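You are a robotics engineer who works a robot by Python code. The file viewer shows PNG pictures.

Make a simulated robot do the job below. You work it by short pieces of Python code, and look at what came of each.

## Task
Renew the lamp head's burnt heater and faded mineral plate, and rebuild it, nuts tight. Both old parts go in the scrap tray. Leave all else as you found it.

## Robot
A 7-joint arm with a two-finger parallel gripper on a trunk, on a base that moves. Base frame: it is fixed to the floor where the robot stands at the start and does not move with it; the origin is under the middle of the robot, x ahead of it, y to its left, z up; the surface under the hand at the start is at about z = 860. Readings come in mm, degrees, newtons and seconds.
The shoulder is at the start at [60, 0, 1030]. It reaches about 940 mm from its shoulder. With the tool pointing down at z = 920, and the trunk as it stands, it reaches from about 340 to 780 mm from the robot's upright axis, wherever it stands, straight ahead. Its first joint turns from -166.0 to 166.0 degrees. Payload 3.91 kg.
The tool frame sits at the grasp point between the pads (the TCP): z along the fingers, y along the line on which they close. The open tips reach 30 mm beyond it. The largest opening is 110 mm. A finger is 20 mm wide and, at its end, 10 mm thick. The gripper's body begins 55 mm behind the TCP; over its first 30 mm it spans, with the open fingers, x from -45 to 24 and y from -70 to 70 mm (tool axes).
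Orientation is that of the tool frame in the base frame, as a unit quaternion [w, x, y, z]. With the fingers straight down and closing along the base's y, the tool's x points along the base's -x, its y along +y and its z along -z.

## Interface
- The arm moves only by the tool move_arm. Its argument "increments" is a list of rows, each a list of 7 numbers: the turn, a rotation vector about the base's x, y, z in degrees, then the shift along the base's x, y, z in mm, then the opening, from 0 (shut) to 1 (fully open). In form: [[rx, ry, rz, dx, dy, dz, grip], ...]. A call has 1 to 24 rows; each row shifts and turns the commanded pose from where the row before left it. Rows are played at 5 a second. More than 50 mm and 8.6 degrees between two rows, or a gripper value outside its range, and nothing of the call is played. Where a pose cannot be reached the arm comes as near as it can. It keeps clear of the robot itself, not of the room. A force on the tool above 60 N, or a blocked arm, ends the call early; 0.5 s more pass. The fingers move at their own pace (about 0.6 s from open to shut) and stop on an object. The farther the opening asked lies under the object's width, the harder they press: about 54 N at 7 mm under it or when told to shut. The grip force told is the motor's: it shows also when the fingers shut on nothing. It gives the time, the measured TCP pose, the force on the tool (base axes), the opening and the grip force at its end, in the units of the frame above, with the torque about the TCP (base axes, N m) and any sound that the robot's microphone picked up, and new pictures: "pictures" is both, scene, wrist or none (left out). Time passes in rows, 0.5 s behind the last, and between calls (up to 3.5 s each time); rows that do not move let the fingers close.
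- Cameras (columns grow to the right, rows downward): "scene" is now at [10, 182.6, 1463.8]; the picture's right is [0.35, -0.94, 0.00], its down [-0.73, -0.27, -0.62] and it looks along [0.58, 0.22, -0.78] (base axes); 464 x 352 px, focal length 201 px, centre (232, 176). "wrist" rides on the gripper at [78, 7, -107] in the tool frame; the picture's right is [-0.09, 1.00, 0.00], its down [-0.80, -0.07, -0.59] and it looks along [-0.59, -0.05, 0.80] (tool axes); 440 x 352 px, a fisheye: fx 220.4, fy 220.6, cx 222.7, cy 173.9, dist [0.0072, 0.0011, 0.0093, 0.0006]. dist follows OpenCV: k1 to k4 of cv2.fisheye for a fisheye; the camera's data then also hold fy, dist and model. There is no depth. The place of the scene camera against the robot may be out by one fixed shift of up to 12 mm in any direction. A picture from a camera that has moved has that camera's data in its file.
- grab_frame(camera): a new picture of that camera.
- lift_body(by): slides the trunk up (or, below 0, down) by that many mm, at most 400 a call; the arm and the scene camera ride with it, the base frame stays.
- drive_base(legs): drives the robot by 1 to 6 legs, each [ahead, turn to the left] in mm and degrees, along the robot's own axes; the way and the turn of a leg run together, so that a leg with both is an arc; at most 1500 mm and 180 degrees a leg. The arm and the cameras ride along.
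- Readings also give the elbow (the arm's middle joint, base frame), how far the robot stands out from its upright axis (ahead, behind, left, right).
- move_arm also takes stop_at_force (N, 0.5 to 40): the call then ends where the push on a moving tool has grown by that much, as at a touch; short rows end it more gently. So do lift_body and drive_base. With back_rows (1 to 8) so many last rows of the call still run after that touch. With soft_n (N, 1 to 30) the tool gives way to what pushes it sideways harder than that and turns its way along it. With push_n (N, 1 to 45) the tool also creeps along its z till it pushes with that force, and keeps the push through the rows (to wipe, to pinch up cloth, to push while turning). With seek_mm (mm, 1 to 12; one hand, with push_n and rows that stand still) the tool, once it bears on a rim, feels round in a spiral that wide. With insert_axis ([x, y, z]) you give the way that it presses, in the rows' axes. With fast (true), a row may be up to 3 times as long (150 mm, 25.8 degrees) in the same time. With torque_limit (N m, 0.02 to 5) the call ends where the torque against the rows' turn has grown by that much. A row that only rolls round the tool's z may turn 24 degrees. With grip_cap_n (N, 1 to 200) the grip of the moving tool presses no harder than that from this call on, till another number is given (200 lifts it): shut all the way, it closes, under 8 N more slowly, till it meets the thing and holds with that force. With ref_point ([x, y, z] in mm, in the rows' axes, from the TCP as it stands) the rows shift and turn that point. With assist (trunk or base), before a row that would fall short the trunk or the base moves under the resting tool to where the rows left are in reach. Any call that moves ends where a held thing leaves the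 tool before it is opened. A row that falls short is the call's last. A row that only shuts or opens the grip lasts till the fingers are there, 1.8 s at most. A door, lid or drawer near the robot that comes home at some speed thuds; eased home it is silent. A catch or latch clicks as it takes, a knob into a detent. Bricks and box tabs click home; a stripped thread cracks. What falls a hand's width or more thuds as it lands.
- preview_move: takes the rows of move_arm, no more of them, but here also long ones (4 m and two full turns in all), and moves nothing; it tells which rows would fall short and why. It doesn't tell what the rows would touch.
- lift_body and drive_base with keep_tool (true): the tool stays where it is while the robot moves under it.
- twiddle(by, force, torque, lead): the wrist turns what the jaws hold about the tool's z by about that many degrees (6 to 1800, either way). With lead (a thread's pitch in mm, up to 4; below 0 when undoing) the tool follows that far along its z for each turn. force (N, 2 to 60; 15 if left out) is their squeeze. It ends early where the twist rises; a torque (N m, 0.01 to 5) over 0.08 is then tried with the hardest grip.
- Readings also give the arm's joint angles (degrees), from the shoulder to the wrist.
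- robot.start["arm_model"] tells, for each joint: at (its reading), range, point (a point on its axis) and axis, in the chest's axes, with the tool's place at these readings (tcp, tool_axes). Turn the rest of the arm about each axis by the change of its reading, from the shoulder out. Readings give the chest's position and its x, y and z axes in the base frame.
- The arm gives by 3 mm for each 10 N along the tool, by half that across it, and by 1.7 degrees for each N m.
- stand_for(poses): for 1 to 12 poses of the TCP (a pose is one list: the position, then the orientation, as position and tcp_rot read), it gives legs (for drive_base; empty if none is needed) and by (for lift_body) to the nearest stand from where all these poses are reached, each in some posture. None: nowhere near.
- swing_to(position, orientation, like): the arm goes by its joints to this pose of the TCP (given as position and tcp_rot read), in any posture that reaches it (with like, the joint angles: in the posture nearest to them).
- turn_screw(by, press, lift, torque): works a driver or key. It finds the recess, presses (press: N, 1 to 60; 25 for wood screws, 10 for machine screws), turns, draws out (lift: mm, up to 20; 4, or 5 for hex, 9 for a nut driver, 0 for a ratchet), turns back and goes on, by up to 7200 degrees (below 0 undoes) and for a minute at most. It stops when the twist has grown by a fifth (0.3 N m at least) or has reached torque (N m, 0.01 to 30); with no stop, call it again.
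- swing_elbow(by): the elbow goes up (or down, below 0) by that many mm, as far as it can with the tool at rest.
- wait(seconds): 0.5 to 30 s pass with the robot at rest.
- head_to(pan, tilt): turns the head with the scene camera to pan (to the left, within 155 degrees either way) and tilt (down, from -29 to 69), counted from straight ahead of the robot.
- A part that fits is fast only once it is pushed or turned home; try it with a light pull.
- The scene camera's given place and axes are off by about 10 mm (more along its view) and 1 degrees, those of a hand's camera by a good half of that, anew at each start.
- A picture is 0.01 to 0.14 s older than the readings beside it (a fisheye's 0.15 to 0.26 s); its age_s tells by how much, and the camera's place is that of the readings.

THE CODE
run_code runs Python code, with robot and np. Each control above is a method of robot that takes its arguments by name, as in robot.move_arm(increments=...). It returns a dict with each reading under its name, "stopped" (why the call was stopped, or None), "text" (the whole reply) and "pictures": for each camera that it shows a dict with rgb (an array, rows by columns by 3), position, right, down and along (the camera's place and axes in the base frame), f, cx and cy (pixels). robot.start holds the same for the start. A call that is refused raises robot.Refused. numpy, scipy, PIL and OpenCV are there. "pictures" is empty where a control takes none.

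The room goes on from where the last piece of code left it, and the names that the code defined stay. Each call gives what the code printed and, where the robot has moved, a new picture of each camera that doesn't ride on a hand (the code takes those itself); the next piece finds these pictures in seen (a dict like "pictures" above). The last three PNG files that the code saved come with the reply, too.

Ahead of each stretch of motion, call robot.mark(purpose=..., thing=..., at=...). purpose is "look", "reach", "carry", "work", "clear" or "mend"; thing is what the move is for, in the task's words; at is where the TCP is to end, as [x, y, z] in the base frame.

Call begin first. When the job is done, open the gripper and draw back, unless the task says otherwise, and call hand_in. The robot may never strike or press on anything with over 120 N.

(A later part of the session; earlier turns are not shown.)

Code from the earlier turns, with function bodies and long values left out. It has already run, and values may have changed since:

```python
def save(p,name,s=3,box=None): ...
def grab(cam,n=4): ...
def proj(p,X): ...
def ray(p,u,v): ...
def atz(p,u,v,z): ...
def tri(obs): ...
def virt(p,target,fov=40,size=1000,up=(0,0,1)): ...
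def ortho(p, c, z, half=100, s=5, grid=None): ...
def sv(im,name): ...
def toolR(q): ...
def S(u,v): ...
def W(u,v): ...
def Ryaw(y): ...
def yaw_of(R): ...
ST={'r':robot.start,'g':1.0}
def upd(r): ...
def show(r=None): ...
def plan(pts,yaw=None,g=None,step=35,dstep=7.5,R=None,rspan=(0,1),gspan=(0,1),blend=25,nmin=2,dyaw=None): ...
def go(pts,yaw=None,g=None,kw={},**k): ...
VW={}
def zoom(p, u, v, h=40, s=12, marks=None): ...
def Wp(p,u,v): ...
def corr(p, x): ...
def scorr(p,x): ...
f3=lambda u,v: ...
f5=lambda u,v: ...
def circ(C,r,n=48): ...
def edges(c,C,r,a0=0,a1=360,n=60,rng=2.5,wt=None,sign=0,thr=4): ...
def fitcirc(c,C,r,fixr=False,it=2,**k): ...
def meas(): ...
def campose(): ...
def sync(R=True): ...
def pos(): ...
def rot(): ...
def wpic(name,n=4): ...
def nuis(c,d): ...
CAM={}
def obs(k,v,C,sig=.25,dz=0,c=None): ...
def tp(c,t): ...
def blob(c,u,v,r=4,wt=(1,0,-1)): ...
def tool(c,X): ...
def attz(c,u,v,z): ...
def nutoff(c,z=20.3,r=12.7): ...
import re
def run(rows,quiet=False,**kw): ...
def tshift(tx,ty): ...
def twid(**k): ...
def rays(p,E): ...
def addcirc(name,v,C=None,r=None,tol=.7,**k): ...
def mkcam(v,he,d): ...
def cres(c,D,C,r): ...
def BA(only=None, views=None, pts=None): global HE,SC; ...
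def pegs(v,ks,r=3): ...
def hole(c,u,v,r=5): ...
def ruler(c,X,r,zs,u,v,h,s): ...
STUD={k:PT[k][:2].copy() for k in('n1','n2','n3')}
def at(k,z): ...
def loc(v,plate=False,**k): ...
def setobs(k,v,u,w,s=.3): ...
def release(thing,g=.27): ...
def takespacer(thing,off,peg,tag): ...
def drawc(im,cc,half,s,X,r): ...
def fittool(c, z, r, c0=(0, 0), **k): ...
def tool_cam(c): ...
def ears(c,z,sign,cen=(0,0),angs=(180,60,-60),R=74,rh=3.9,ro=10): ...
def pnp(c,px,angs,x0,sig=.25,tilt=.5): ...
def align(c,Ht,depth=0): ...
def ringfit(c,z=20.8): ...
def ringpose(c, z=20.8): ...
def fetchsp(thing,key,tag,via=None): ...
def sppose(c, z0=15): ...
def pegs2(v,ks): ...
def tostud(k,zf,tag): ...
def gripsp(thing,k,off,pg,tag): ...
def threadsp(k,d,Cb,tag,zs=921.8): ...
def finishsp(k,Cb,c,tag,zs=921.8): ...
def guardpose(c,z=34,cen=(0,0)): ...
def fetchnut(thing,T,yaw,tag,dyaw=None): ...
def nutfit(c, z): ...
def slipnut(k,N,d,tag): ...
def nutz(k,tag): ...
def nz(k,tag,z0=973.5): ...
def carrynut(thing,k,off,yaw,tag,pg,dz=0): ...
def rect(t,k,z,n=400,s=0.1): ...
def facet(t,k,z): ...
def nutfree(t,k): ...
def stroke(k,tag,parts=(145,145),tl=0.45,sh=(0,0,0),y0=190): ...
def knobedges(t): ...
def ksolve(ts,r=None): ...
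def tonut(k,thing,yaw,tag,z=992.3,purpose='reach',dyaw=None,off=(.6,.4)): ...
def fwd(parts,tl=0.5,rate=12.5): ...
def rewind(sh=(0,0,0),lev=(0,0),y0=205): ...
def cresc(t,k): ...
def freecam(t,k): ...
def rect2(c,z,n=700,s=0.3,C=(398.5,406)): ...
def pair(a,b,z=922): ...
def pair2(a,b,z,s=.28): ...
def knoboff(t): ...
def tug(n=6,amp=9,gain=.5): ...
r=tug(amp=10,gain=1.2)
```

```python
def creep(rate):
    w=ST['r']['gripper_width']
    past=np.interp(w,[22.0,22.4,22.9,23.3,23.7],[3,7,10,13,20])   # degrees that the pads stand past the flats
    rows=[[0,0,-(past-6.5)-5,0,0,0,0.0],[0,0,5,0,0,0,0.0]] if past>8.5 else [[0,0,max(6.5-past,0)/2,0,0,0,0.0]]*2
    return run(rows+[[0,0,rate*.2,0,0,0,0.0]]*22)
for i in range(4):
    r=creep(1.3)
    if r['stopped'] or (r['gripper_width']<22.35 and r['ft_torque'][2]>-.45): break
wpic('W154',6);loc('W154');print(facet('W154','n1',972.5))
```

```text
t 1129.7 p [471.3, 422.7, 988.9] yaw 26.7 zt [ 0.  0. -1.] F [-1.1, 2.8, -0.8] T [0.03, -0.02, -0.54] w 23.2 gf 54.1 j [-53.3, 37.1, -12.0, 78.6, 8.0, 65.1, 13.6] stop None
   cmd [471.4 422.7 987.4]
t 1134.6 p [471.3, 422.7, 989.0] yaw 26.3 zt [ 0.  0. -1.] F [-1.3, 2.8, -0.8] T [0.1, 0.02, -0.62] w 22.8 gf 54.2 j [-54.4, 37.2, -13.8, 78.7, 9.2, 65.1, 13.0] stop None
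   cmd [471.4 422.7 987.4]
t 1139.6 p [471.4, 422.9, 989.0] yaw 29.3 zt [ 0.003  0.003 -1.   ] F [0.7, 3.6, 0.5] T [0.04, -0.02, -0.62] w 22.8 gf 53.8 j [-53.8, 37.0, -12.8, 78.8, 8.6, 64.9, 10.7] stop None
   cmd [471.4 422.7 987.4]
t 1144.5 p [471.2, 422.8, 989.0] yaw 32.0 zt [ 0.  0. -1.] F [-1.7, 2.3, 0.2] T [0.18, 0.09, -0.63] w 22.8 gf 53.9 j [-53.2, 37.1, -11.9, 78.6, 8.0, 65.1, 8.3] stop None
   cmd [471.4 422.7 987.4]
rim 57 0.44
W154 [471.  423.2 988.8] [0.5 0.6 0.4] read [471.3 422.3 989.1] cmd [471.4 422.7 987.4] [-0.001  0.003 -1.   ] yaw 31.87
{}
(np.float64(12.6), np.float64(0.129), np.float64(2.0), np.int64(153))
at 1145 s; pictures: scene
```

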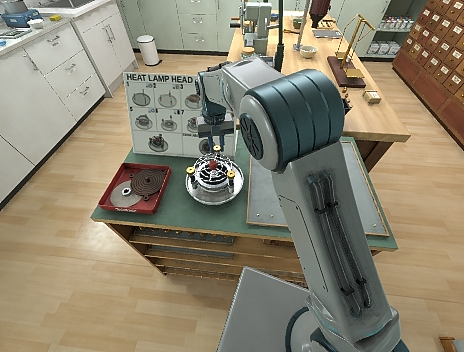

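```python
for i in range(12):
    r=creep(1.25)
    if r['stopped'] or (r['gripper_width']<22.45 and r['ft_torque'][2]>-.56): break
wpic('W155',6);loc('W155');print(facet('W155','n1',972.5));knoboff('W155');sv(zoom(CAM['W155'],220,160,45,10),'a.png')
```

```text
t 1149.5 p [471.2, 422.9, 988.9] yaw 34.8 zt [ 0.001  0.003 -1.   ] F [-2.1, 3.9, 1.0] T [0.02, 0.01, -0.61] w 22.4 gf 53.6 j [-52.7, 36.9, -11.0, 78.8, 7.3, 64.8, 6.0] stop None
   cmd [471.4 422.7 987.4]
t 1154.6 p [471.2, 422.9, 988.9] yaw 40.5 zt [ 0.     0.004 -1.   ] F [-2.5, 3.4, 0.0] T [0.01, -0.05, -0.6] w 22.8 gf 53.4 j [-51.8, 36.8, -9.6, 78.8, 6.5, 64.8, 0.8] stop None
   cmd [471.4 422.7 987.4]
t 1159.6 p [471.1, 422.8, 988.9] yaw 43.0 zt [-0.001  0.004 -1.   ] F [-2.2, 2.6, 0.5] T [0.07, 0.0, -0.63] w 22.8 gf 53.7 j [-51.2, 36.8, -8.7, 78.7, 6.0, 64.9, -1.3] stop None
   cmd [471.4 422.7 987.4]
t 1164.4 p [471.0, 422.8, 988.9] yaw 45.1 zt [-0.002  0.004 -1.   ] F [-1.6, 3.0, 1.2] T [0.03, 0.01, -0.64] w 22.7 gf 54.4 j [-50.7, 36.8, -7.9, 78.7, 5.4, 64.8, -3.2] stop None
   cmd [471.4 422.7 987.4]
t 1169.5 p [471.0, 422.8, 988.8] yaw 48.7 zt [-0.001  0.002 -1.   ] F [-2.8, 2.9, -0.2] T [0.02, 0.01, -0.56] w 22.7 gf 53.5 j [-50.1, 36.7, -6.9, 78.7, 4.7, 64.7, -6.1] stop None
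   cmd [471.4 422.7 987.4]
t 1174.4 p [471.0, 422.9, 988.8] yaw 51.8 zt [-0.003  0.001 -1.   ] F [-2.0, 2.9, -0.2] T [0.03, 0.01, -0.64] w 22.7 gf 53.8 j [-50.7, 36.9, -7.9, 78.6, 5.4, 65.0, -9.7] stop None
   cmd [471.4 422.7 987.4]
t 1179.5 p [471.8, 423.2, 988.8] yaw 54.9 zt [-0.     0.004 -1.   ] F [-2.0, 3.3, -0.3] T [-0.03, 0.01, -0.57] w 22.4 gf 53.3 j [-50.1, 36.6, -6.9, 78.9, 4.7, 64.5, -12.3] stop None
   cmd [471.4 422.7 987.4]
t 1184.4 p [471.8, 423.2, 988.8] yaw 60.4 zt [ 0.002  0.004 -1.   ] F [-1.5, 1.8, -0.3] T [0.01, 0.03, -0.65] w 22.3 gf 54.3 j [-49.3, 36.5, -5.6, 79.1, 3.8, 64.3, -17.2] stop None
   cmd [471.4 422.7 987.4]
t 1189.4 p [471.9, 423.2, 988.8] yaw 66.6 zt [ 0.  0. -1.] F [-1.9, 1.8, 0.4] T [0.13, 0.06, -0.56] w 22.6 gf 54.1 j [-48.3, 36.6, -4.1, 78.8, 2.8, 64.7, -22.7] stop None
   cmd [471.4 422.7 987.4]
t 1194.3 p [472.0, 423.3, 988.8] yaw 72.2 zt [-0.002 -0.001 -1.   ] F [-1.4, 2.6, -1.6] T [0.05, -0.08, -0.49] w 22.6 gf 54.0 j [-47.5, 36.6, -2.8, 78.7, 1.9, 64.8, -27.6] stop None
   cmd [471.4 422.7 987.4]
t 1199.3 p [472.0, 423.2, 988.8] yaw 77.5 zt [-0.001  0.002 -1.   ] F [-2.0, 2.8, 0.5] T [-0.01, 0.0, -0.51] w 22.7 gf 54.1 j [-46.6, 36.5, -1.4, 78.8, 1.1, 64.6, -32.6] stop None
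   cmd [471.4 422.7 987.4]
t 1204.2 p [471.9, 422.7, 988.8] yaw 81.0 zt [ 0.     0.003 -1.   ] F [-0.1, -1.5, 0.3] T [-0.01, 0.04, -0.51] w 21.9 gf 54.1 j [-46.0, 36.5, -0.4, 78.9, 0.3, 64.5, -35.4] stop None
   cmd [471.4 422.7 987.4]
rim 70 0.21
W155 [470.5 422.3 988.6] [0.4 0.5 0.4] read [471.7 422.4 988.9] cmd [471.4 422.7 987.4] [-0.0009  0.0019 -1.    ] yaw 80.99
{}
(np.float64(12.52), np.float64(0.113), np.float64(23.9), np.int64(119))
W155 [ 0.77 -0.09] per mm up [-0.46  0.56] 25
at 1204 s; pictures: scene, a.png
```

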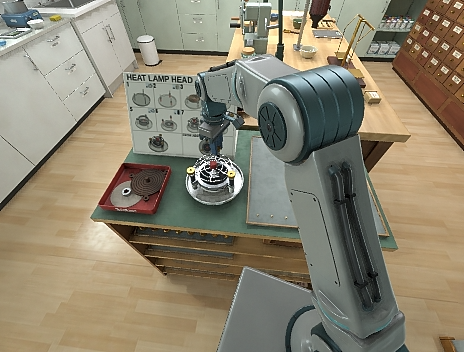

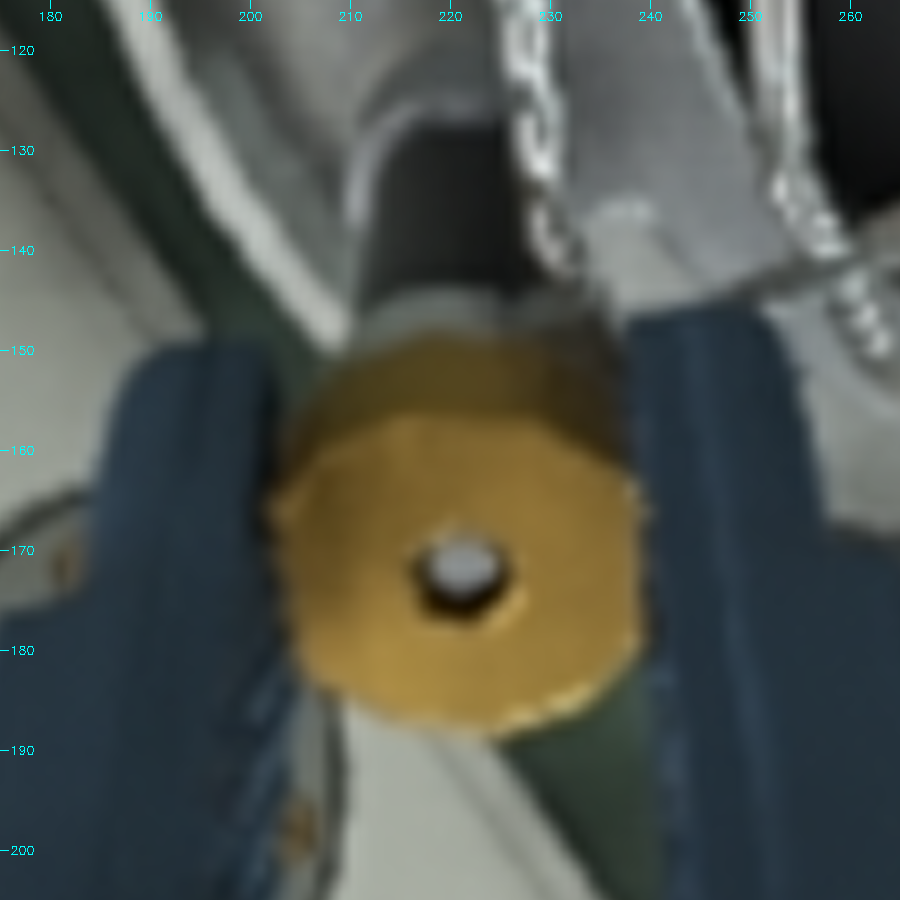

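```python
r=run([[0,0,1.5,0,0,.004,0.0]]*8+[[0,0,3,0,0,.008,0.0]]*8)
if r['gripper_width']<22.7:
    r=run([[0,0,7,0,0,.02,0.0]]*6)
    r=run([[0,0,9,0,0,.025,0.0]]*5)
wpic('W156',6);loc('W156');print(facet('W156','n1',972.8));sv(zoom(CAM['W156'],220,176,175,3),'a.png')
```

```text
t 1208.1 p [471.4, 422.0, 989.2] yaw 117.6 zt [ 0.001  0.006 -1.   ] F [-0.5, -0.9, 0.7] T [0.0, -0.03, -0.14] w 22.0 gf 54.1 j [-40.4, 36.7, 8.3, 78.9, -5.4, 64.5, -68.2] stop None
   cmd [471.4 422.7 987.5]
t 1209.7 p [472.8, 422.5, 988.9] yaw 160.0 zt [-0.001  0.008 -1.   ] F [2.2, 3.0, 3.3] T [-0.02, 0.04, -0.08] w 21.9 gf 53.7 j [-35.2, 37.4, 16.6, 78.8, -10.8, 64.9, -106.8] stop None
   cmd [471.4 422.7 987.6]
t 1211.0 p [471.7, 423.4, 990.1] yaw -154.9 zt [ 0.001  0.006 -1.   ] F [2.0, 3.4, 3.6] T [0.01, -0.01, -0.01] w 21.9 gf 54.1 j [-28.8, 39.1, 27.3, 78.6, -18.3, 66.2, -146.9] stop None
   cmd [471.4 422.7 987.7]
rim 92 0.15
W156 [470.6 427.3 989.4] [0.3 0.5 0.4] read [471.2 425.7 989.7] cmd [471.4 422.7 987.7] [ 0.0015  0.0073 -1.    ] yaw -155.19
{}
(np.float64(13.03), np.float64(0.07), np.float64(29.0), np.int64(115))
at 1211 s; pictures: scene, a.png
```

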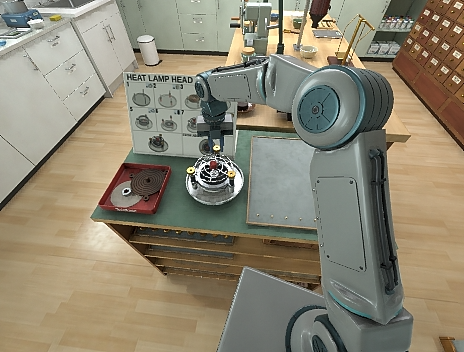

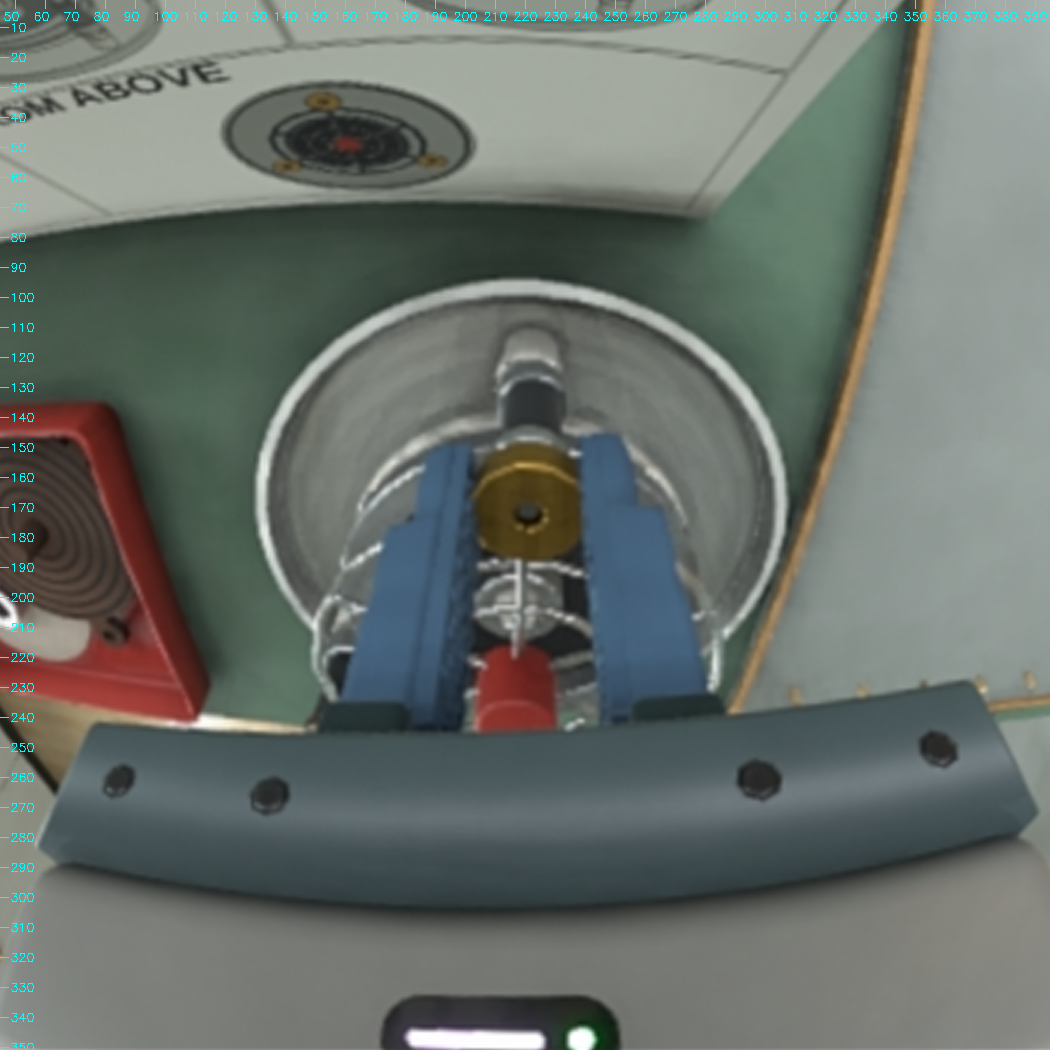

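```python
release('far nut',0.32)
wpic('W157',6);c=loc('W157');nutfree('W157','n1')
assert np.hypot(*(c['P'][:2]-STUD['n1']))<3
ST['cp']=(ST['cp']+c['P']+[0.5,0.3,-1.5])/2;ST['cR']=c['Rt'].copy()
c=tonut('n2','second nut',203,'W158',z=993,dyaw=203-yaw_of(rot())%360,off=(.3,.3))
o=tool(c,at('n2',975));print(o);knoboff('W158')
assert np.hypot(*o[:2])<2.2 and not ST['r']['stopped']
sv(zoom(c,220,176,175,3),'b.png')
```

```text
rim 94 0.13
W157 [471.5 424.1 989. ] [0.3 0.5 0.4] read [471.3 425.9 989.4] cmd [471.4 422.7 987.7] [ 0.002   0.0041 -1.    ] yaw -155.08
{}
W157 n1 top 972.86 +-0.62 r 13.01 hand [471.8 422.9 989. ] yaw -155.9 (-155.1) w 34.9
t 1214.1 p [349.8, 459.6, 1007.2] yaw -156.8 zt [-0.     0.002 -1.   ] F [-0.3, 1.0, 0.3] T [0.01, 0.0, 0.0] w 34.9 gf 0.0 j [-36.8, 31.5, 30.2, 89.2, -16.9, 63.8, -132.4] stop None
   cmd [ 349.1  461.2 1007. ]
t 1215.2 p [348.9, 460.2, 993.8] yaw -156.8 zt [-0.     0.002 -1.   ] F [-0.2, -0.2, 0.1] T [0.0, -0.01, -0.02] w 34.9 gf 0.0 j [-36.9, 32.4, 29.9, 90.2, -17.5, 62.1, -132.0] stop None
   cmd [349.1 461.2 993. ]
rim 63 0.27
W158 [348.6 460.8 993.4] [0.5 0.4 0.4] read [348.3 461.1 993.6] cmd [349.1 461.2 993. ] [-0.0009  0.0016 -1.    ] yaw -156.90
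{}
W158 n2 top 976.72 +-0.89 r 12.80 hand [348.9 461.4 993.3] yaw -157.4 (-156.9) w 34.9
[ 0.24059566  0.09119811 18.4280296 ]
W158 [ 0.06 -0.15] per mm up [-0.23 -0.67] 25
at 1215 s; pictures: scene, a.png, b.png
```

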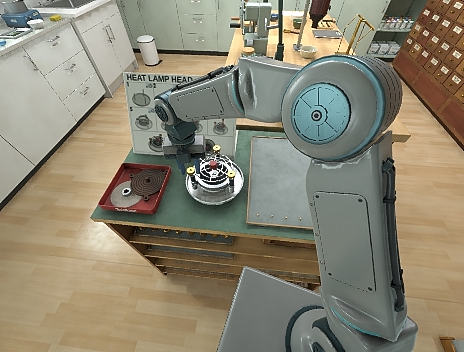

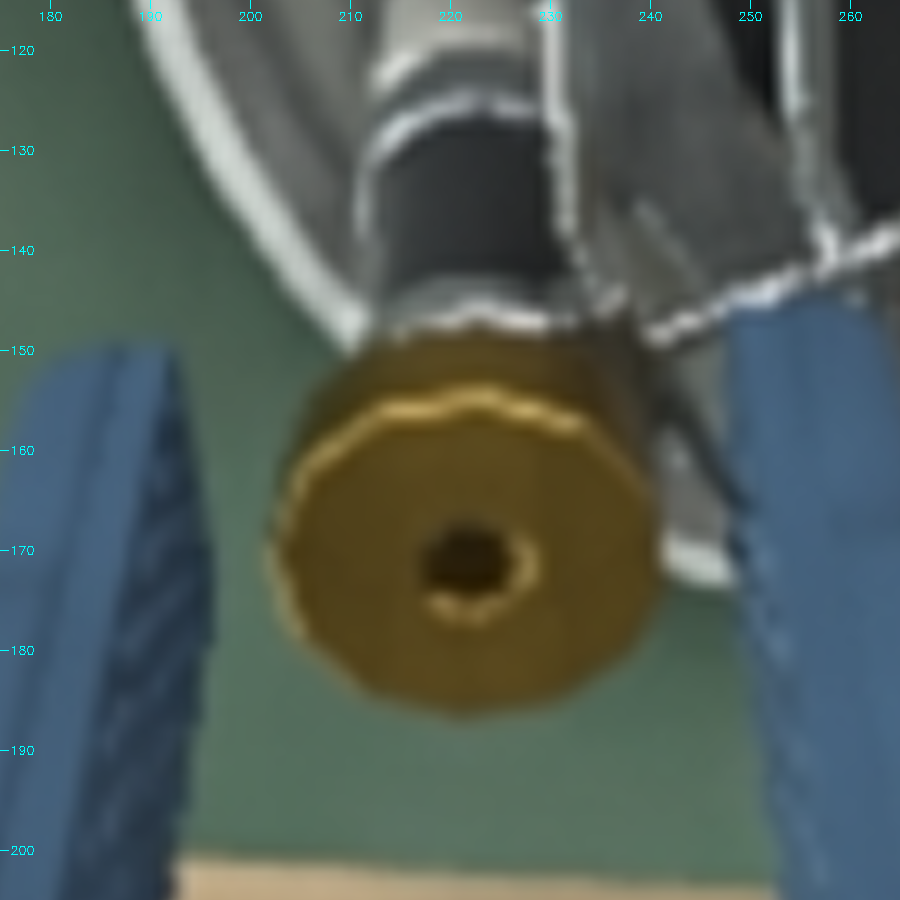

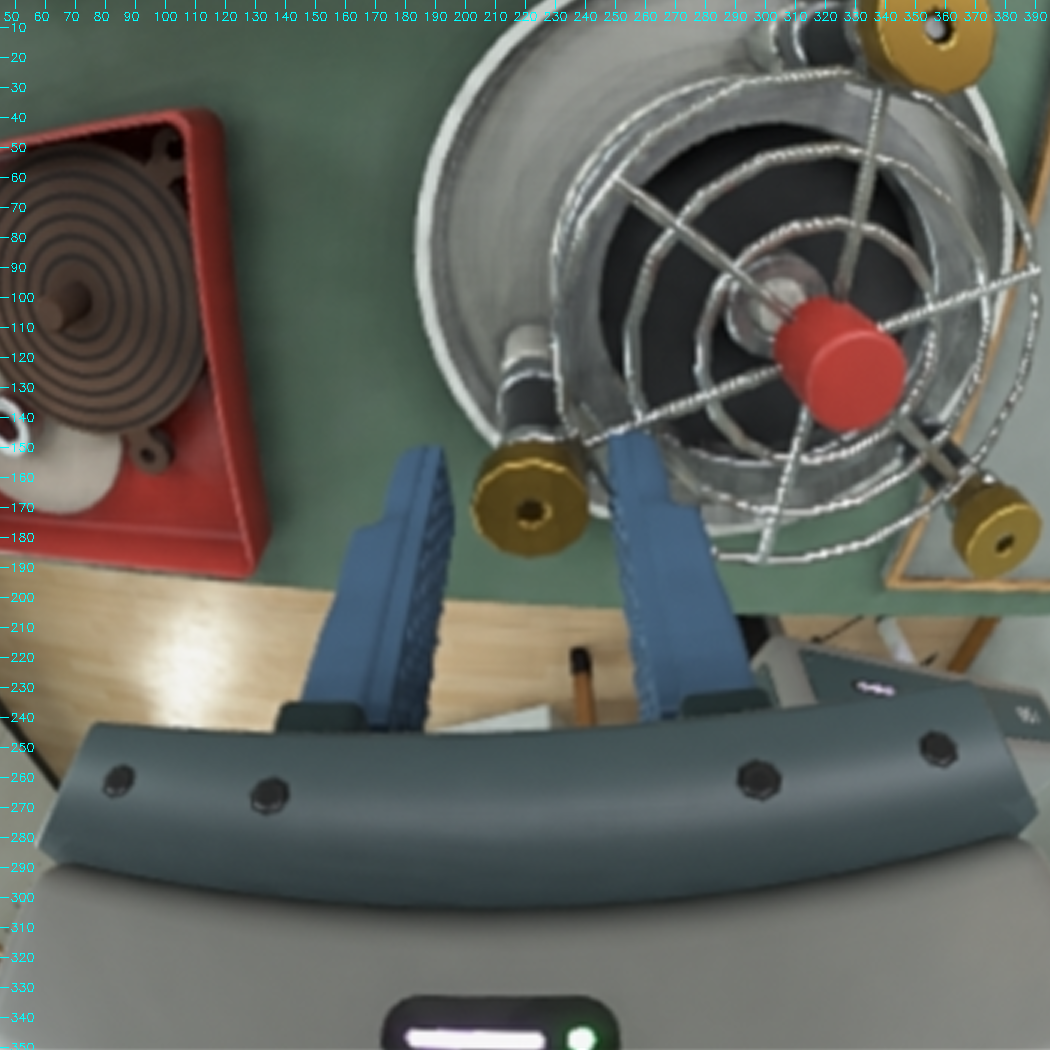

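```python
robot.mark(purpose='work',thing='second nut',at=[349,461,991])
r=run([[0,0,0,*tshift(-.2,.3),0.26],[0,0,0,0,0,0,0.0]],grip_cap_n=200)
TOT={'n2':-569.,'n3':-503.,'n1':-209.}
def fw(k,parts,tl=0.22,rate=17):
    for a in parts:
        y0=yaw_of(meas()[1]);n=int(np.ceil(a/rate));t0=ST['r']['ft_torque'][2]
        r=run([[0,0,-a/n,0,0,-a/n/360,0.0]]*n,torque_limit=float(np.clip(tl-t0,.15,.9)))
        TOT[k]+=(y0-yaw_of(meas()[1]))%360;print('   turned to',round(TOT[k]))
        if re.search('sound|heard|click|crack',r['text']): print(r['text'])
        if r['stopped']: break
    return r
r=fw('n2',[300])
if not r['stopped']:
    r=rewind(sh=(0,0,0),y0=205);r=fw('n2',[300])
wpic('W159',6);loc('W159');nutfree('W159','n2');sv(zoom(CAM['W159'],220,160,45,10),'a.png')
```

```text
t 1215.9 p [348.9, 459.9, 993.4] yaw -156.9 zt [-0.     0.002 -1.   ] F [-0.4, -1.6, 1.1] T [-0.03, -0.03, 0.02] w 22.2 gf 53.6 j [-36.9, 32.4, 29.9, 90.2, -17.5, 62.1, -131.9] stop None
   cmd [349.1 460.8 993. ]
t 1220.1 p [346.5, 459.8, 992.2] yaw -97.3 zt [-0.003  0.    -1.   ] F [-2.3, 3.3, 0.4] T [0.01, 0.04, 0.04] w 22.1 gf 53.6 j [-82.6, 33.9, -35.8, 90.3, 21.6, 62.9, 138.7] stop None
   cmd [349.1 460.8 992.2]
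   turned to -269
t 1224.7 p [349.4, 461.0, 992.4] yaw -154.9 zt [-0.005 -0.003 -1.   ] F [-0.4, 1.6, 0.2] T [0.01, 0.05, 0.01] w 23.1 gf 54.1 j [-35.8, 33.1, 31.6, 89.9, -18.6, 62.7, -133.1] stop None
   cmd [349.1 460.8 992.2]
   {'mean force': [-0.44, 1.2, 0.76]}
t 1228.9 p [348.7, 459.2, 993.2] yaw -95.3 zt [-0.003 -0.003 -1.   ] F [-2.1, 1.5, 0.5] T [0.02, -0.01, 0.03] w 21.8 gf 53.6 j [-82.4, 33.9, -35.6, 90.2, 21.4, 63.1, 136.9] stop None
   cmd [349.1 460.8 991.3]
   turned to 32
rim 92 0.19
W159 [347.8 460.2 992.7] [0.4 0.4 0.4] read [348.1 460.2 993.3] cmd [349.1 460.8 991.3] [-0.0047 -0.0025 -1.    ] yaw -95.36
{}
W159 n2 top 973.52 +-0.97 r 12.97 hand [348.8 460.9 992.8] yaw -96.3 (-95.4) w 21.8
at 1229 s; pictures: scene, a.png
```

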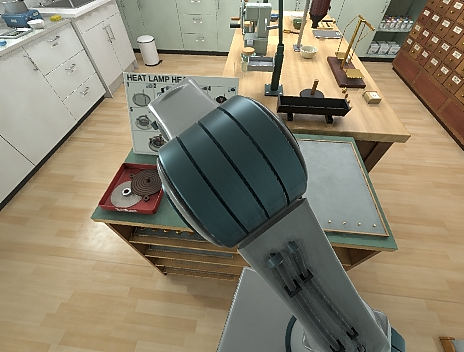

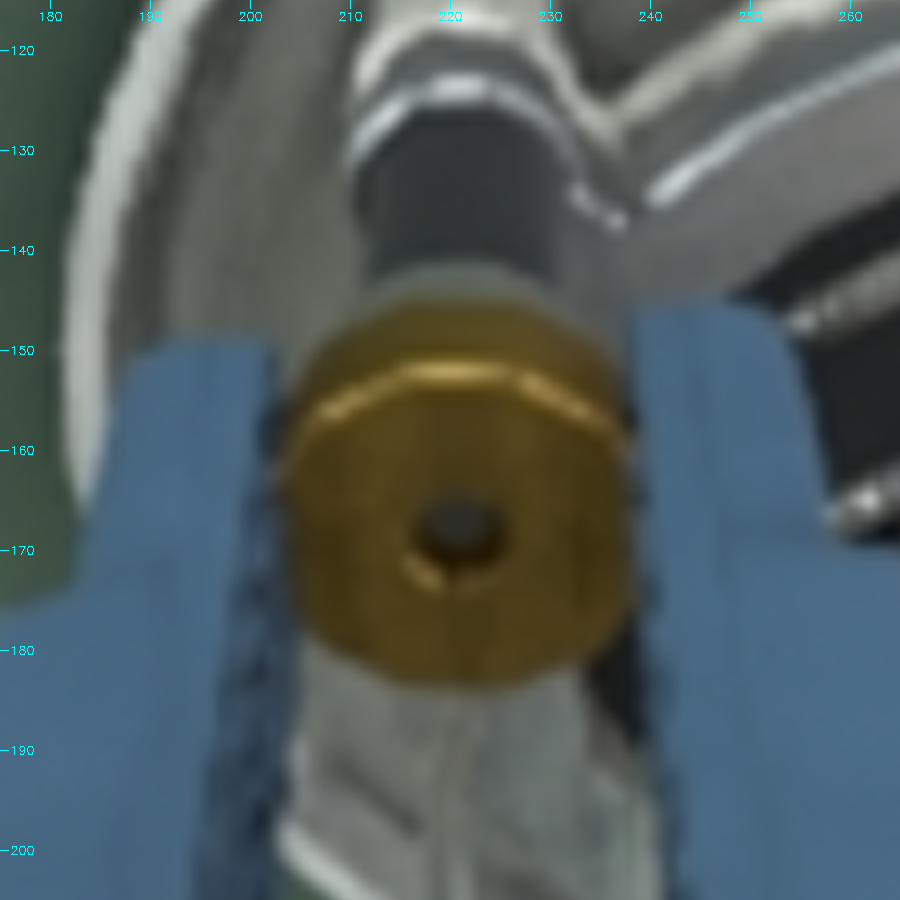

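```python
r=rewind(sh=(-.2,.2,0.3),y0=205);r=fw('n2',[150,150],tl=0.2,rate=12.5)
wpic('W160',6);loc('W160');nutfree('W160','n2');sv(zoom(CAM['W160'],220,160,45,10),'a.png')
```

```text
t 1233.0 p [349.3, 458.1, 993.5] yaw -154.9 zt [-0.002  0.002 -1.   ] F [-0.9, 1.6, 0.4] T [0.03, -0.01, 0.01] w 23.5 gf 53.6 j [-35.9, 32.8, 31.5, 90.3, -18.5, 62.2, -133.1] stop None
   cmd [348.9 461.  991.6]
   {'mean force': [0.1, -0.28, 0.62]}
t 1235.8 p [348.0, 458.5, 993.6] yaw 55.0 zt [-0.001 -0.003 -1.   ] F [-1.7, -4.3, 0.8] T [-0.22, -0.07, 0.03] w 23.4 gf 54.0 j [-58.4, 29.5, -0.7, 90.4, 0.4, 60.2, 2.7] stop None
   cmd [348.9 461.  991.2]
   turned to 182
t 1238.5 p [348.2, 460.4, 993.4] yaw -94.6 zt [-0.001 -0.001 -1.   ] F [-1.6, 0.2, -0.3] T [0.0, 0.02, 0.15] w 23.4 gf 54.2 j [-82.2, 33.8, -35.3, 90.1, 21.1, 63.1, 136.7] stop None
   cmd [348.9 461.  990.8]
   turned to 331
rim 88 0.18
W160 [349.7 462.7 992.8] [0.5 0.4 0.4] read [346.8 460.9 993.3] cmd [348.9 461.  990.8] [-0.0014 -0.0019 -1.    ] yaw -94.90
{}
W160 n2 top 972.51 +-0.93 r 13.04 hand [348.8 461.6 993. ] yaw -93.6 (-94.9) w 23.4
at 1239 s; pictures: scene, a.png
```

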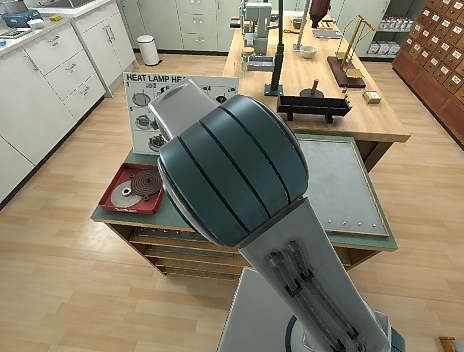

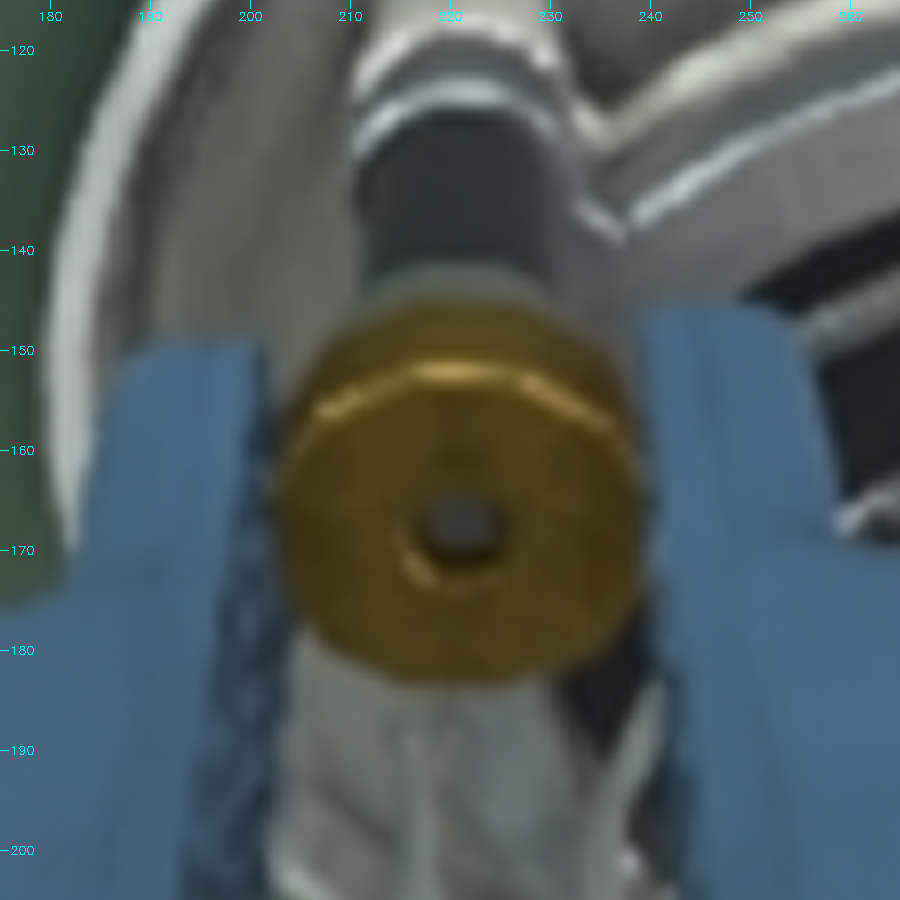

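```python
import inspect
release('left nut',0.32)
wpic('W161',6);c=loc('W161');nutfree('W161','n2')
print(pos(),c['P'])
ST['cp']=c['P']+[0.5,0.3,-1.2]; ST['cR']=c['Rt'].copy()
y=yaw_of(rot());print(y,(192-y)%360)
c=tonut('n3','near nut',192,'W162',z=991.5,dyaw=(192-y)%360,off=(.3,.3))
o=tool(c,at('n3',974.8));print(o)
```

```text
rim 93 0.19
W161 [348.4 460.1 993.6] [0.4 0.4 0.5] read [348.4 460.4 993.3] cmd [348.9 461.  990.8] [-0.0013 -0.0046 -1.    ] yaw -95.00
{}
W161 n2 top 972.26 +-0.95 r 12.98 hand [349.6 460.9 993.7] yaw -96.2 (-95.0) w 35.3
[348.85296875 461.02908756 990.79995216] [348.39273627 460.09039603 993.59793231]
-94.99832461794823 286.99832461794824
t 1250.6 p [377.5, 337.3, 1006.3] yaw -168.0 zt [ 0.007 -0.005 -1.   ] F [-0.6, 0.4, 0.2] T [-0.01, 0.02, -0.01] w 35.3 gf 0.1 j [-32.2, 18.4, 17.7, 106.7, -7.0, 55.9, -139.0] stop None
   cmd [ 376.3  336.2 1005.5]
t 1251.6 p [376.4, 335.6, 992.6] yaw -168.0 zt [ 0.005 -0.006 -1.   ] F [0.4, 0.0, -0.7] T [-0.01, -0.03, -0.02] w 35.3 gf 0.1 j [-32.3, 19.4, 17.6, 107.8, -7.5, 53.9, -138.6] stop None
   cmd [376.3 336.2 991.5]
rim 67 0.2
W162 [375.9 335.4 994.8] [0.5 0.5 0.5] read [376.1 337.1 992.7] cmd [376.3 336.2 991.5] [ 0.0033 -0.0054 -1.    ] yaw -168.12
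{}
W162 n3 top 974.84 +-1.31 r 13.11 hand [374.7 336.1 995. ] yaw -169.1 (-168.1) w 35.3
[ 0.15087437 -0.58199041 20.03370632]
at 1252 s; pictures: scene, a.png
```

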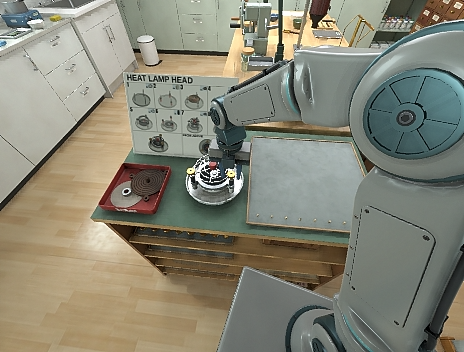

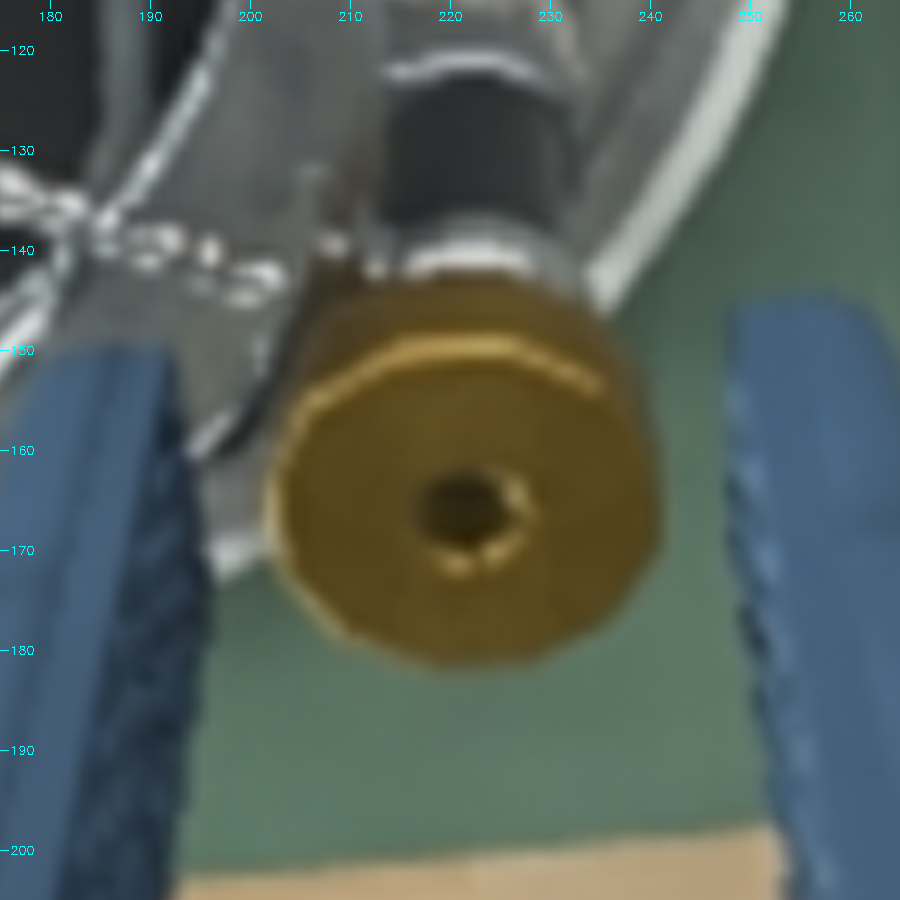

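```python
robot.mark(purpose='work',thing='near nut',at=pos().round().tolist())
r=run([[0,0,0,*(tshift(o[0]*.5,o[1]*.6)+[0,0,-1.0]),0.26],[0,0,0,0,0,0,0.0]],grip_cap_n=200)
r=fw('n3',[290],tl=0.2)
```

```text
t 1252.3 p [377.0, 335.3, 993.3] yaw -168.1 zt [ 0.005 -0.006 -1.   ] F [0.3, -2.5, 2.1] T [-0.02, -0.03, -0.03] w 22.0 gf 53.8 j [-32.3, 19.4, 17.6, 107.8, -7.6, 53.9, -138.5] stop None
   cmd [376.3 336.6 990.5]
t 1256.3 p [377.3, 333.5, 993.1] yaw -98.0 zt [-0.    -0.003 -1.   ] F [0.4, -6.2, 0.8] T [-0.26, -0.1, 0.03] w 22.0 gf 53.9 j [-77.3, 22.5, -38.0, 107.9, 16.4, 55.2, 130.0] stop None
   cmd [376.3 336.6 989.7]
   turned to -213
at 1256 s; pictures: scene
```

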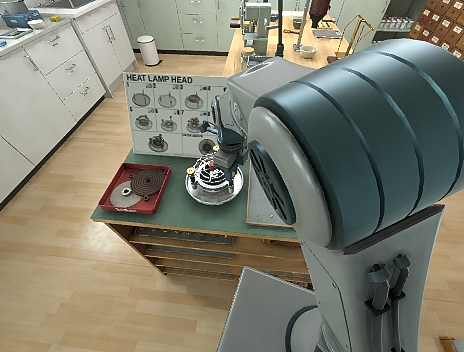

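```python
r=rewind(sh=(0,-0.7,0),y0=192)
r=fw('n3',[290],tl=0.2)
```

```text
t 1261.1 p [376.2, 334.4, 993.4] yaw -168.2 zt [ 0.001 -0.006 -1.   ] F [0.5, -1.4, -0.4] T [-0.02, -0.01, -0.01] w 23.7 gf 53.9 j [-31.7, 19.5, 18.3, 107.9, -7.9, 53.9, -138.1] stop None
   cmd [376.3 335.9 989.7]
   {'mean force': [-0.17, -0.75, 0.41]}
t 1265.1 p [376.8, 334.6, 990.8] yaw -98.2 zt [ 0.002  0.001 -1.   ] F [-0.1, -2.9, -0.8] T [-0.09, 0.0, 0.05] w 23.7 gf 53.8 j [-76.8, 22.2, -37.3, 108.1, 16.0, 54.8, 130.4] stop None
   cmd [376.3 335.9 988.9]
   turned to 77
at 1265 s; pictures: scene
```

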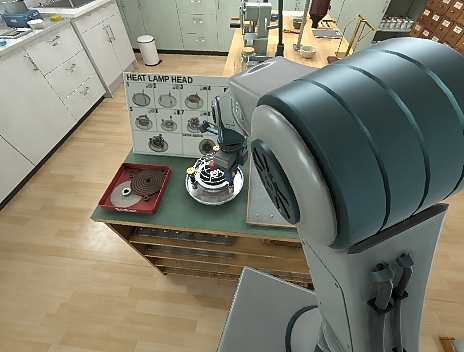

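```python
r=rewind(sh=(0,-0.3,0.8),y0=192)
r=fw('n3',[290],tl=0.2,rate=15)
```

```text
t 1269.5 p [377.0, 335.9, 993.2] yaw -167.9 zt [ 0.    -0.002 -1.   ] F [-1.0, 1.2, 0.5] T [-0.1, 0.0, 0.05] w 21.9 gf 53.9 j [-31.8, 19.4, 17.9, 107.9, -7.3, 54.0, -139.0] stop None
   cmd [376.3 335.6 989.7]
   {'mean force': [-0.56, 1.06, -0.05]}
t 1275.6 p [376.4, 335.1, 992.7] yaw -81.6 zt [ 0.    -0.006 -1.   ] F [-0.9, 0.3, 0.4] T [0.0, 0.03, 0.0] w 22.1 gf 54.2 j [-74.2, 21.5, -33.9, 108.0, 14.3, 54.8, 115.4] stop stopped in row 20: the torque grew by the amount asked; the commanded pose is now the measured one
   cmd [375.3 335.2 992.3]
   turned to 351
at 1276 s; pictures: scene
```

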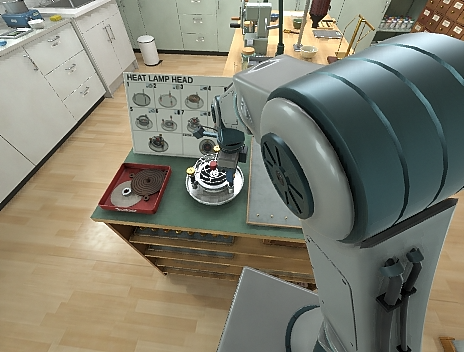

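```python
release('near nut',0.32)
wpic('W163',6);c=loc('W163');nutfree('W163','n3');print(cresc('W163','n3'))
print(pos(),c['P'])
ST['cp']=c['P']+[0.5,0.3,-1.2]; ST['cR']=c['Rt'].copy()
y=yaw_of(rot());print(y,(205-y)%360)
c=tonut('n1','far nut',205,'W164',z=990.5,dyaw=(205-y)%360,off=(.3,.3))
o=tool(c,at('n1',972.9));print(o)
```

```text
rim 55 0.23
W163 [376.6 334.4 991.9] [0.5 0.5 0.4] read [376.3 334.7 992.6] cmd [375.3 335.2 992.3] [-0.0001 -0.0034 -1.    ] yaw -81.63
{}
W163 n3 top 972.55 +-0.49 r 12.90 hand [376.8 334.3 991.9] yaw -81.6 (-81.6) w 34.9
(np.float64(220.0), np.float64(168.0), np.float64(170.3), 'crescent 2.30', 65)
[375.31773546 335.18601697 992.30830914] [376.62476755 334.35757936 991.92696655]
-81.6295063327036 286.6295063327036
t 1287.3 p [470.8, 422.4, 1005.6] yaw -155.0 zt [-0.    -0.008 -1.   ] F [0.3, 0.6, 0.3] T [-0.03, -0.06, 0.03] w 34.9 gf 0.1 j [-31.9, 37.6, 22.6, 77.1, -14.8, 68.6, -149.2] stop None
   cmd [ 471.1  422.7 1004.5]
t 1288.3 p [470.4, 422.9, 991.9] yaw -155.0 zt [-0.002 -0.011 -1.   ] F [-0.2, -0.5, 0.1] T [-0.01, -0.01, 0.0] w 34.9 gf 0.2 j [-31.9, 38.4, 22.5, 78.2, -15.2, 66.7, -148.8] stop None
   cmd [471.1 422.7 990.5]
rim 100 0.11
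W164 [470.8 423.  993.4] [0.3 0.5 0.5] read [470.5 424.3 991.9] cmd [471.1 422.7 990.5] [-0.0007 -0.0094 -1.    ] yaw -155.11
{}
W164 n1 top 972.76 +-0.66 r 13.08 hand [470.7 423.4 993.4] yaw -154.6 (-155.1) w 34.9
[-0.08844224  0.40043667 20.48911039]
at 1288 s; pictures: scene, a.png
```

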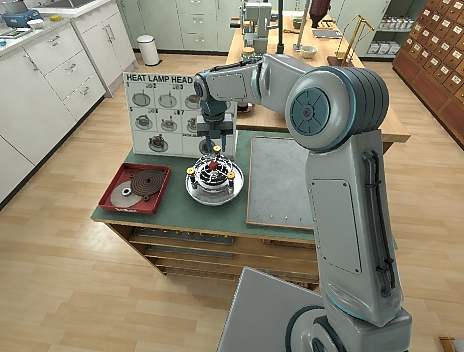

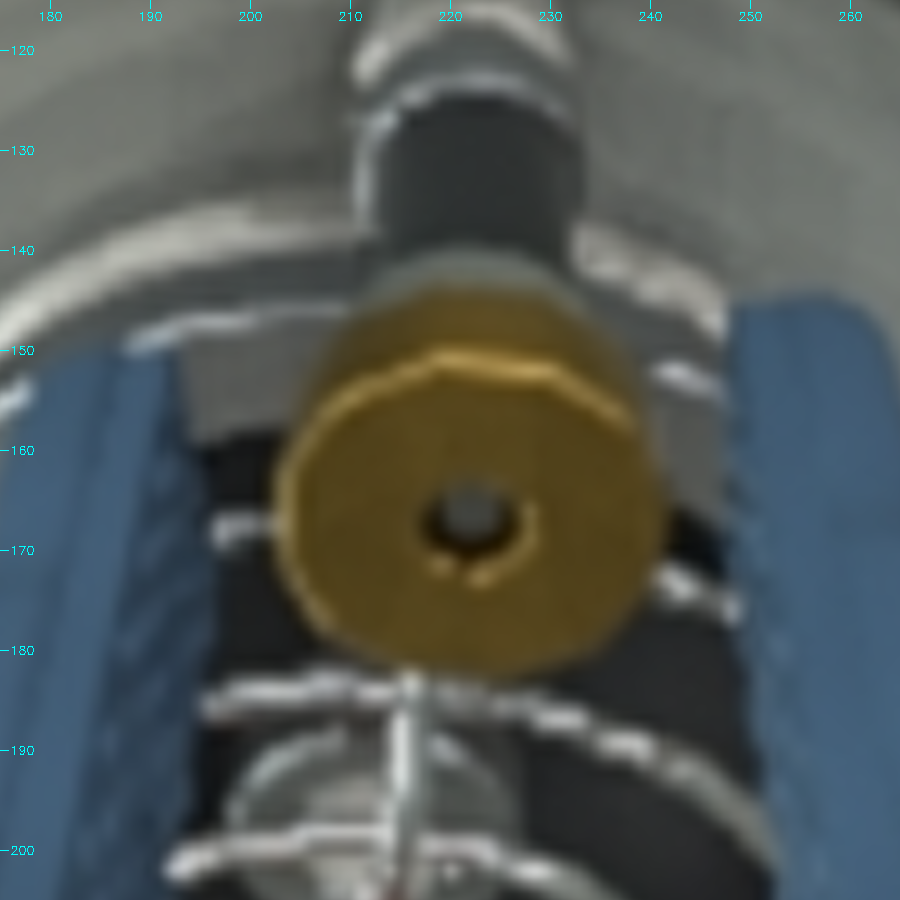

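```python
robot.mark(purpose='work',thing='far nut',at=pos().round().tolist())
r=run([[0,0,0,*(tshift(o[0]*.5,o[1]*.6)+[0,0,-0.5]),0.26],[0,0,0,0,0,0,0.0]],grip_cap_n=200)
r=fw('n1',[280],tl=0.25,rate=12)
```

```text
t 1289.5 p [471.0, 422.3, 992.3] yaw -154.8 zt [-0.    -0.008 -1.   ] F [-0.5, -0.8, 1.3] T [0.03, 0.0, -0.12] w 22.0 gf 53.9 j [-31.8, 38.4, 22.5, 78.2, -15.3, 66.8, -149.2] stop None
   cmd [471.2 422.4 990. ]
t 1290.4 p [470.5, 421.9, 992.3] yaw -164.9 zt [ 0.004 -0.001 -1.   ] F [0.6, -0.7, 0.4] T [0.07, 0.09, -0.33] w 22.2 gf 54.2 j [-32.7, 37.8, 21.0, 78.7, -14.2, 65.9, -139.6] stop stopped in row 3: the torque grew by the amount asked; the commanded pose is now the measured one
   cmd [470.8 422.7 992.5]
   turned to -199
at 1290 s; pictures: scene
```

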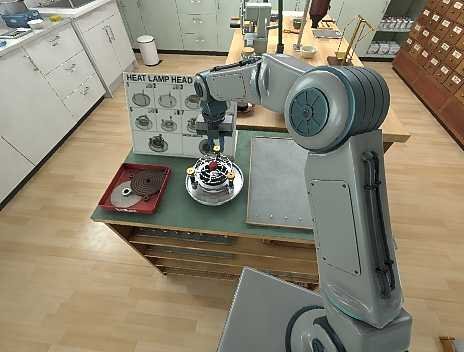

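```python
r=fw('n1',[16],tl=0.55,rate=4)
print(r['text'][:400])
```

```text
t 1291.9 p [471.7, 422.2, 992.2] yaw -179.1 zt [ 0.002 -0.002 -1.   ] F [1.4, -0.9, 0.0] T [-0.05, 0.06, 0.59] w 21.9 gf 53.5 j [-34.3, 37.5, 18.2, 78.7, -12.2, 65.8, -126.9] stop None
   cmd [470.8 422.7 992.5]
   turned to -185
clock: 1291.9
position: [471.7, 422.2, 992.2]
tcp_rot: [0.001, 1.0, 0.008, 0.001]
force: [1.4, -0.9, 0.0]
ft_torque: [-0.05, 0.06, 0.59]
gripper_width: 21.9
grasp_force: 53.5
joint angles: [-34.3, 37.5, 18.2, 78.7, -12.2, 65.8, -126.9]
elbow: [268.0, 154.1, 1308.8]
joints allow a turn about the tool's z of: [340.0, -70.0]
trunk travel left (down, up): [-473.0, 137.0]
robot x, y, heading: [2.1, 2.7
at 1292 s; pictures: scene
```

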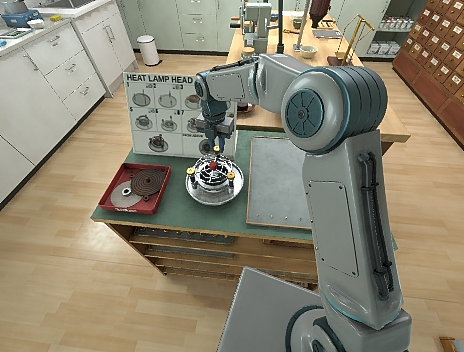

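```python
release('far nut',0.32)
wpic('W165',8);c=loc('W165');nutfree('W165','n1');print(cresc('W165','n1'))
print(facet('W164','n1',972.7),facet('W165','n1',972.7))
print(pos(),c['P'])
sv(zoom(c,220,160,45,10),'a.png')
for t in ['W161','W163','W164','W165']:
    try: knoboff(t)
    except Exception as e: print(t,e)
```

```text
rim 90 0.14
W165 [471.8 422.2 991.6] [0.3 0.5 0.4] read [472.1 422.9 992.1] cmd [470.8 422.7 992.5] [ 0.0005 -0.0039 -1.    ] yaw 179.81
{}
W165 n1 top 972.76 +-0.65 r 13.12 hand [471.7 422.5 991.6] yaw -179.9 (179.8) w 35.2
(np.float64(220.7), np.float64(170.9), np.float64(173.1), 'crescent 2.20', 75)
(np.float64(13.1), np.float64(0.06), np.float64(28.7), np.int64(166)) (np.float64(13.05), np.float64(0.139), np.float64(9.4), np.int64(172))
[470.81042489 422.73016409 992.4535257 ] [471.76012107 422.16744637 991.58895198]
W161 [-1.7   0.64] per mm up [ 0.3  -1.15] 13
W163 [-1.19 -0.03] per mm up [ 0.23 -0.08] 25
W164 [0.7  0.51] per mm up [-1.27 -0.38] 20
W165 [2.95 0.63] per mm up [-1.33 -0.07] 19
at 1293 s; pictures: scene, a.png
```

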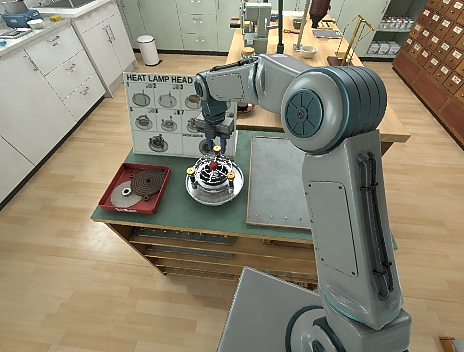

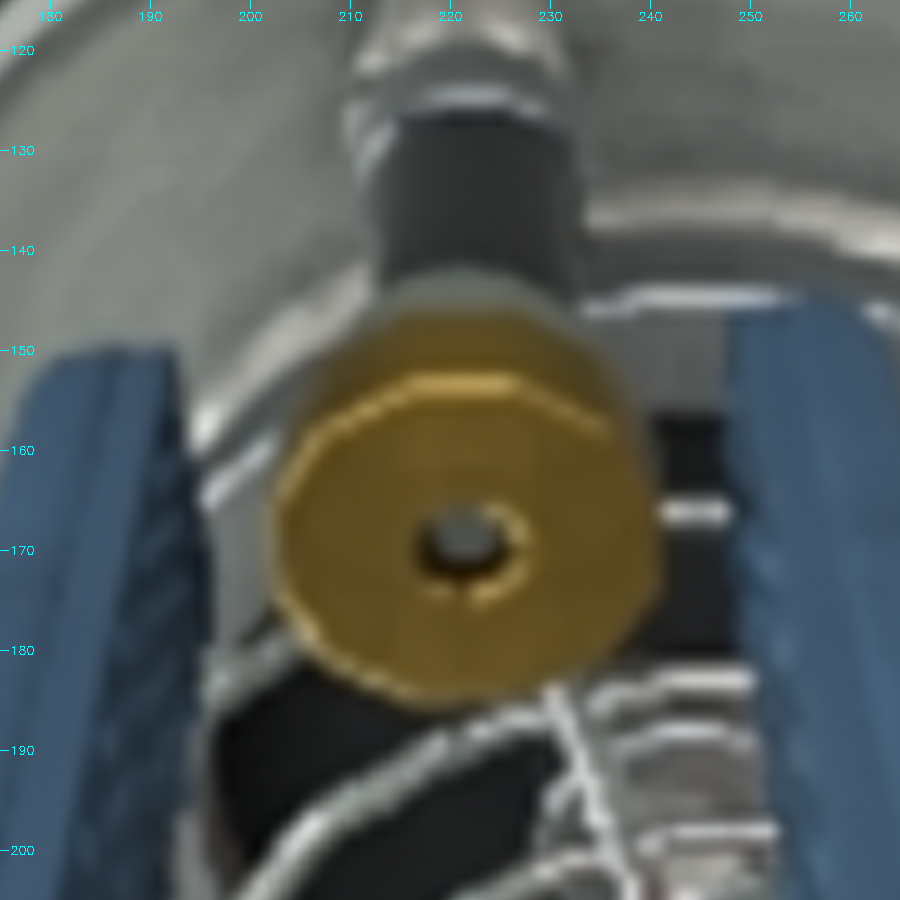

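```python
print(facet('W161','n2',972.5),facet('W163','n3',972.6),facet('W162','n3',974.9))
for t in ['W158','W159','W160']:
    if t in VW: print(t,VW[t]['P'].round(1),round(yaw_of(VW[t]['R']),1),VW[t]['w'])
a=zoom(CAM['W161'],220,165,30,10);b=zoom(CAM['W163'],220,165,30,10)
sv(a,'a.png');sv(b,'b.png')
```

```text
(np.float64(12.92), np.float64(0.097), np.float64(5.2), np.int64(171)) (np.float64(12.8), np.float64(0.123), np.float64(2.2), np.int64(158)) (np.float64(13.03), np.float64(0.073), np.float64(27.6), np.int64(173))
W158 [348.3 461.1 993.6] -156.8 34.9
W159 [348.1 460.2 993.3] -95.3 21.8
W160 [346.8 460.9 993.3] -94.6 23.4
at 1293 s; pictures: a.png, b.png
```

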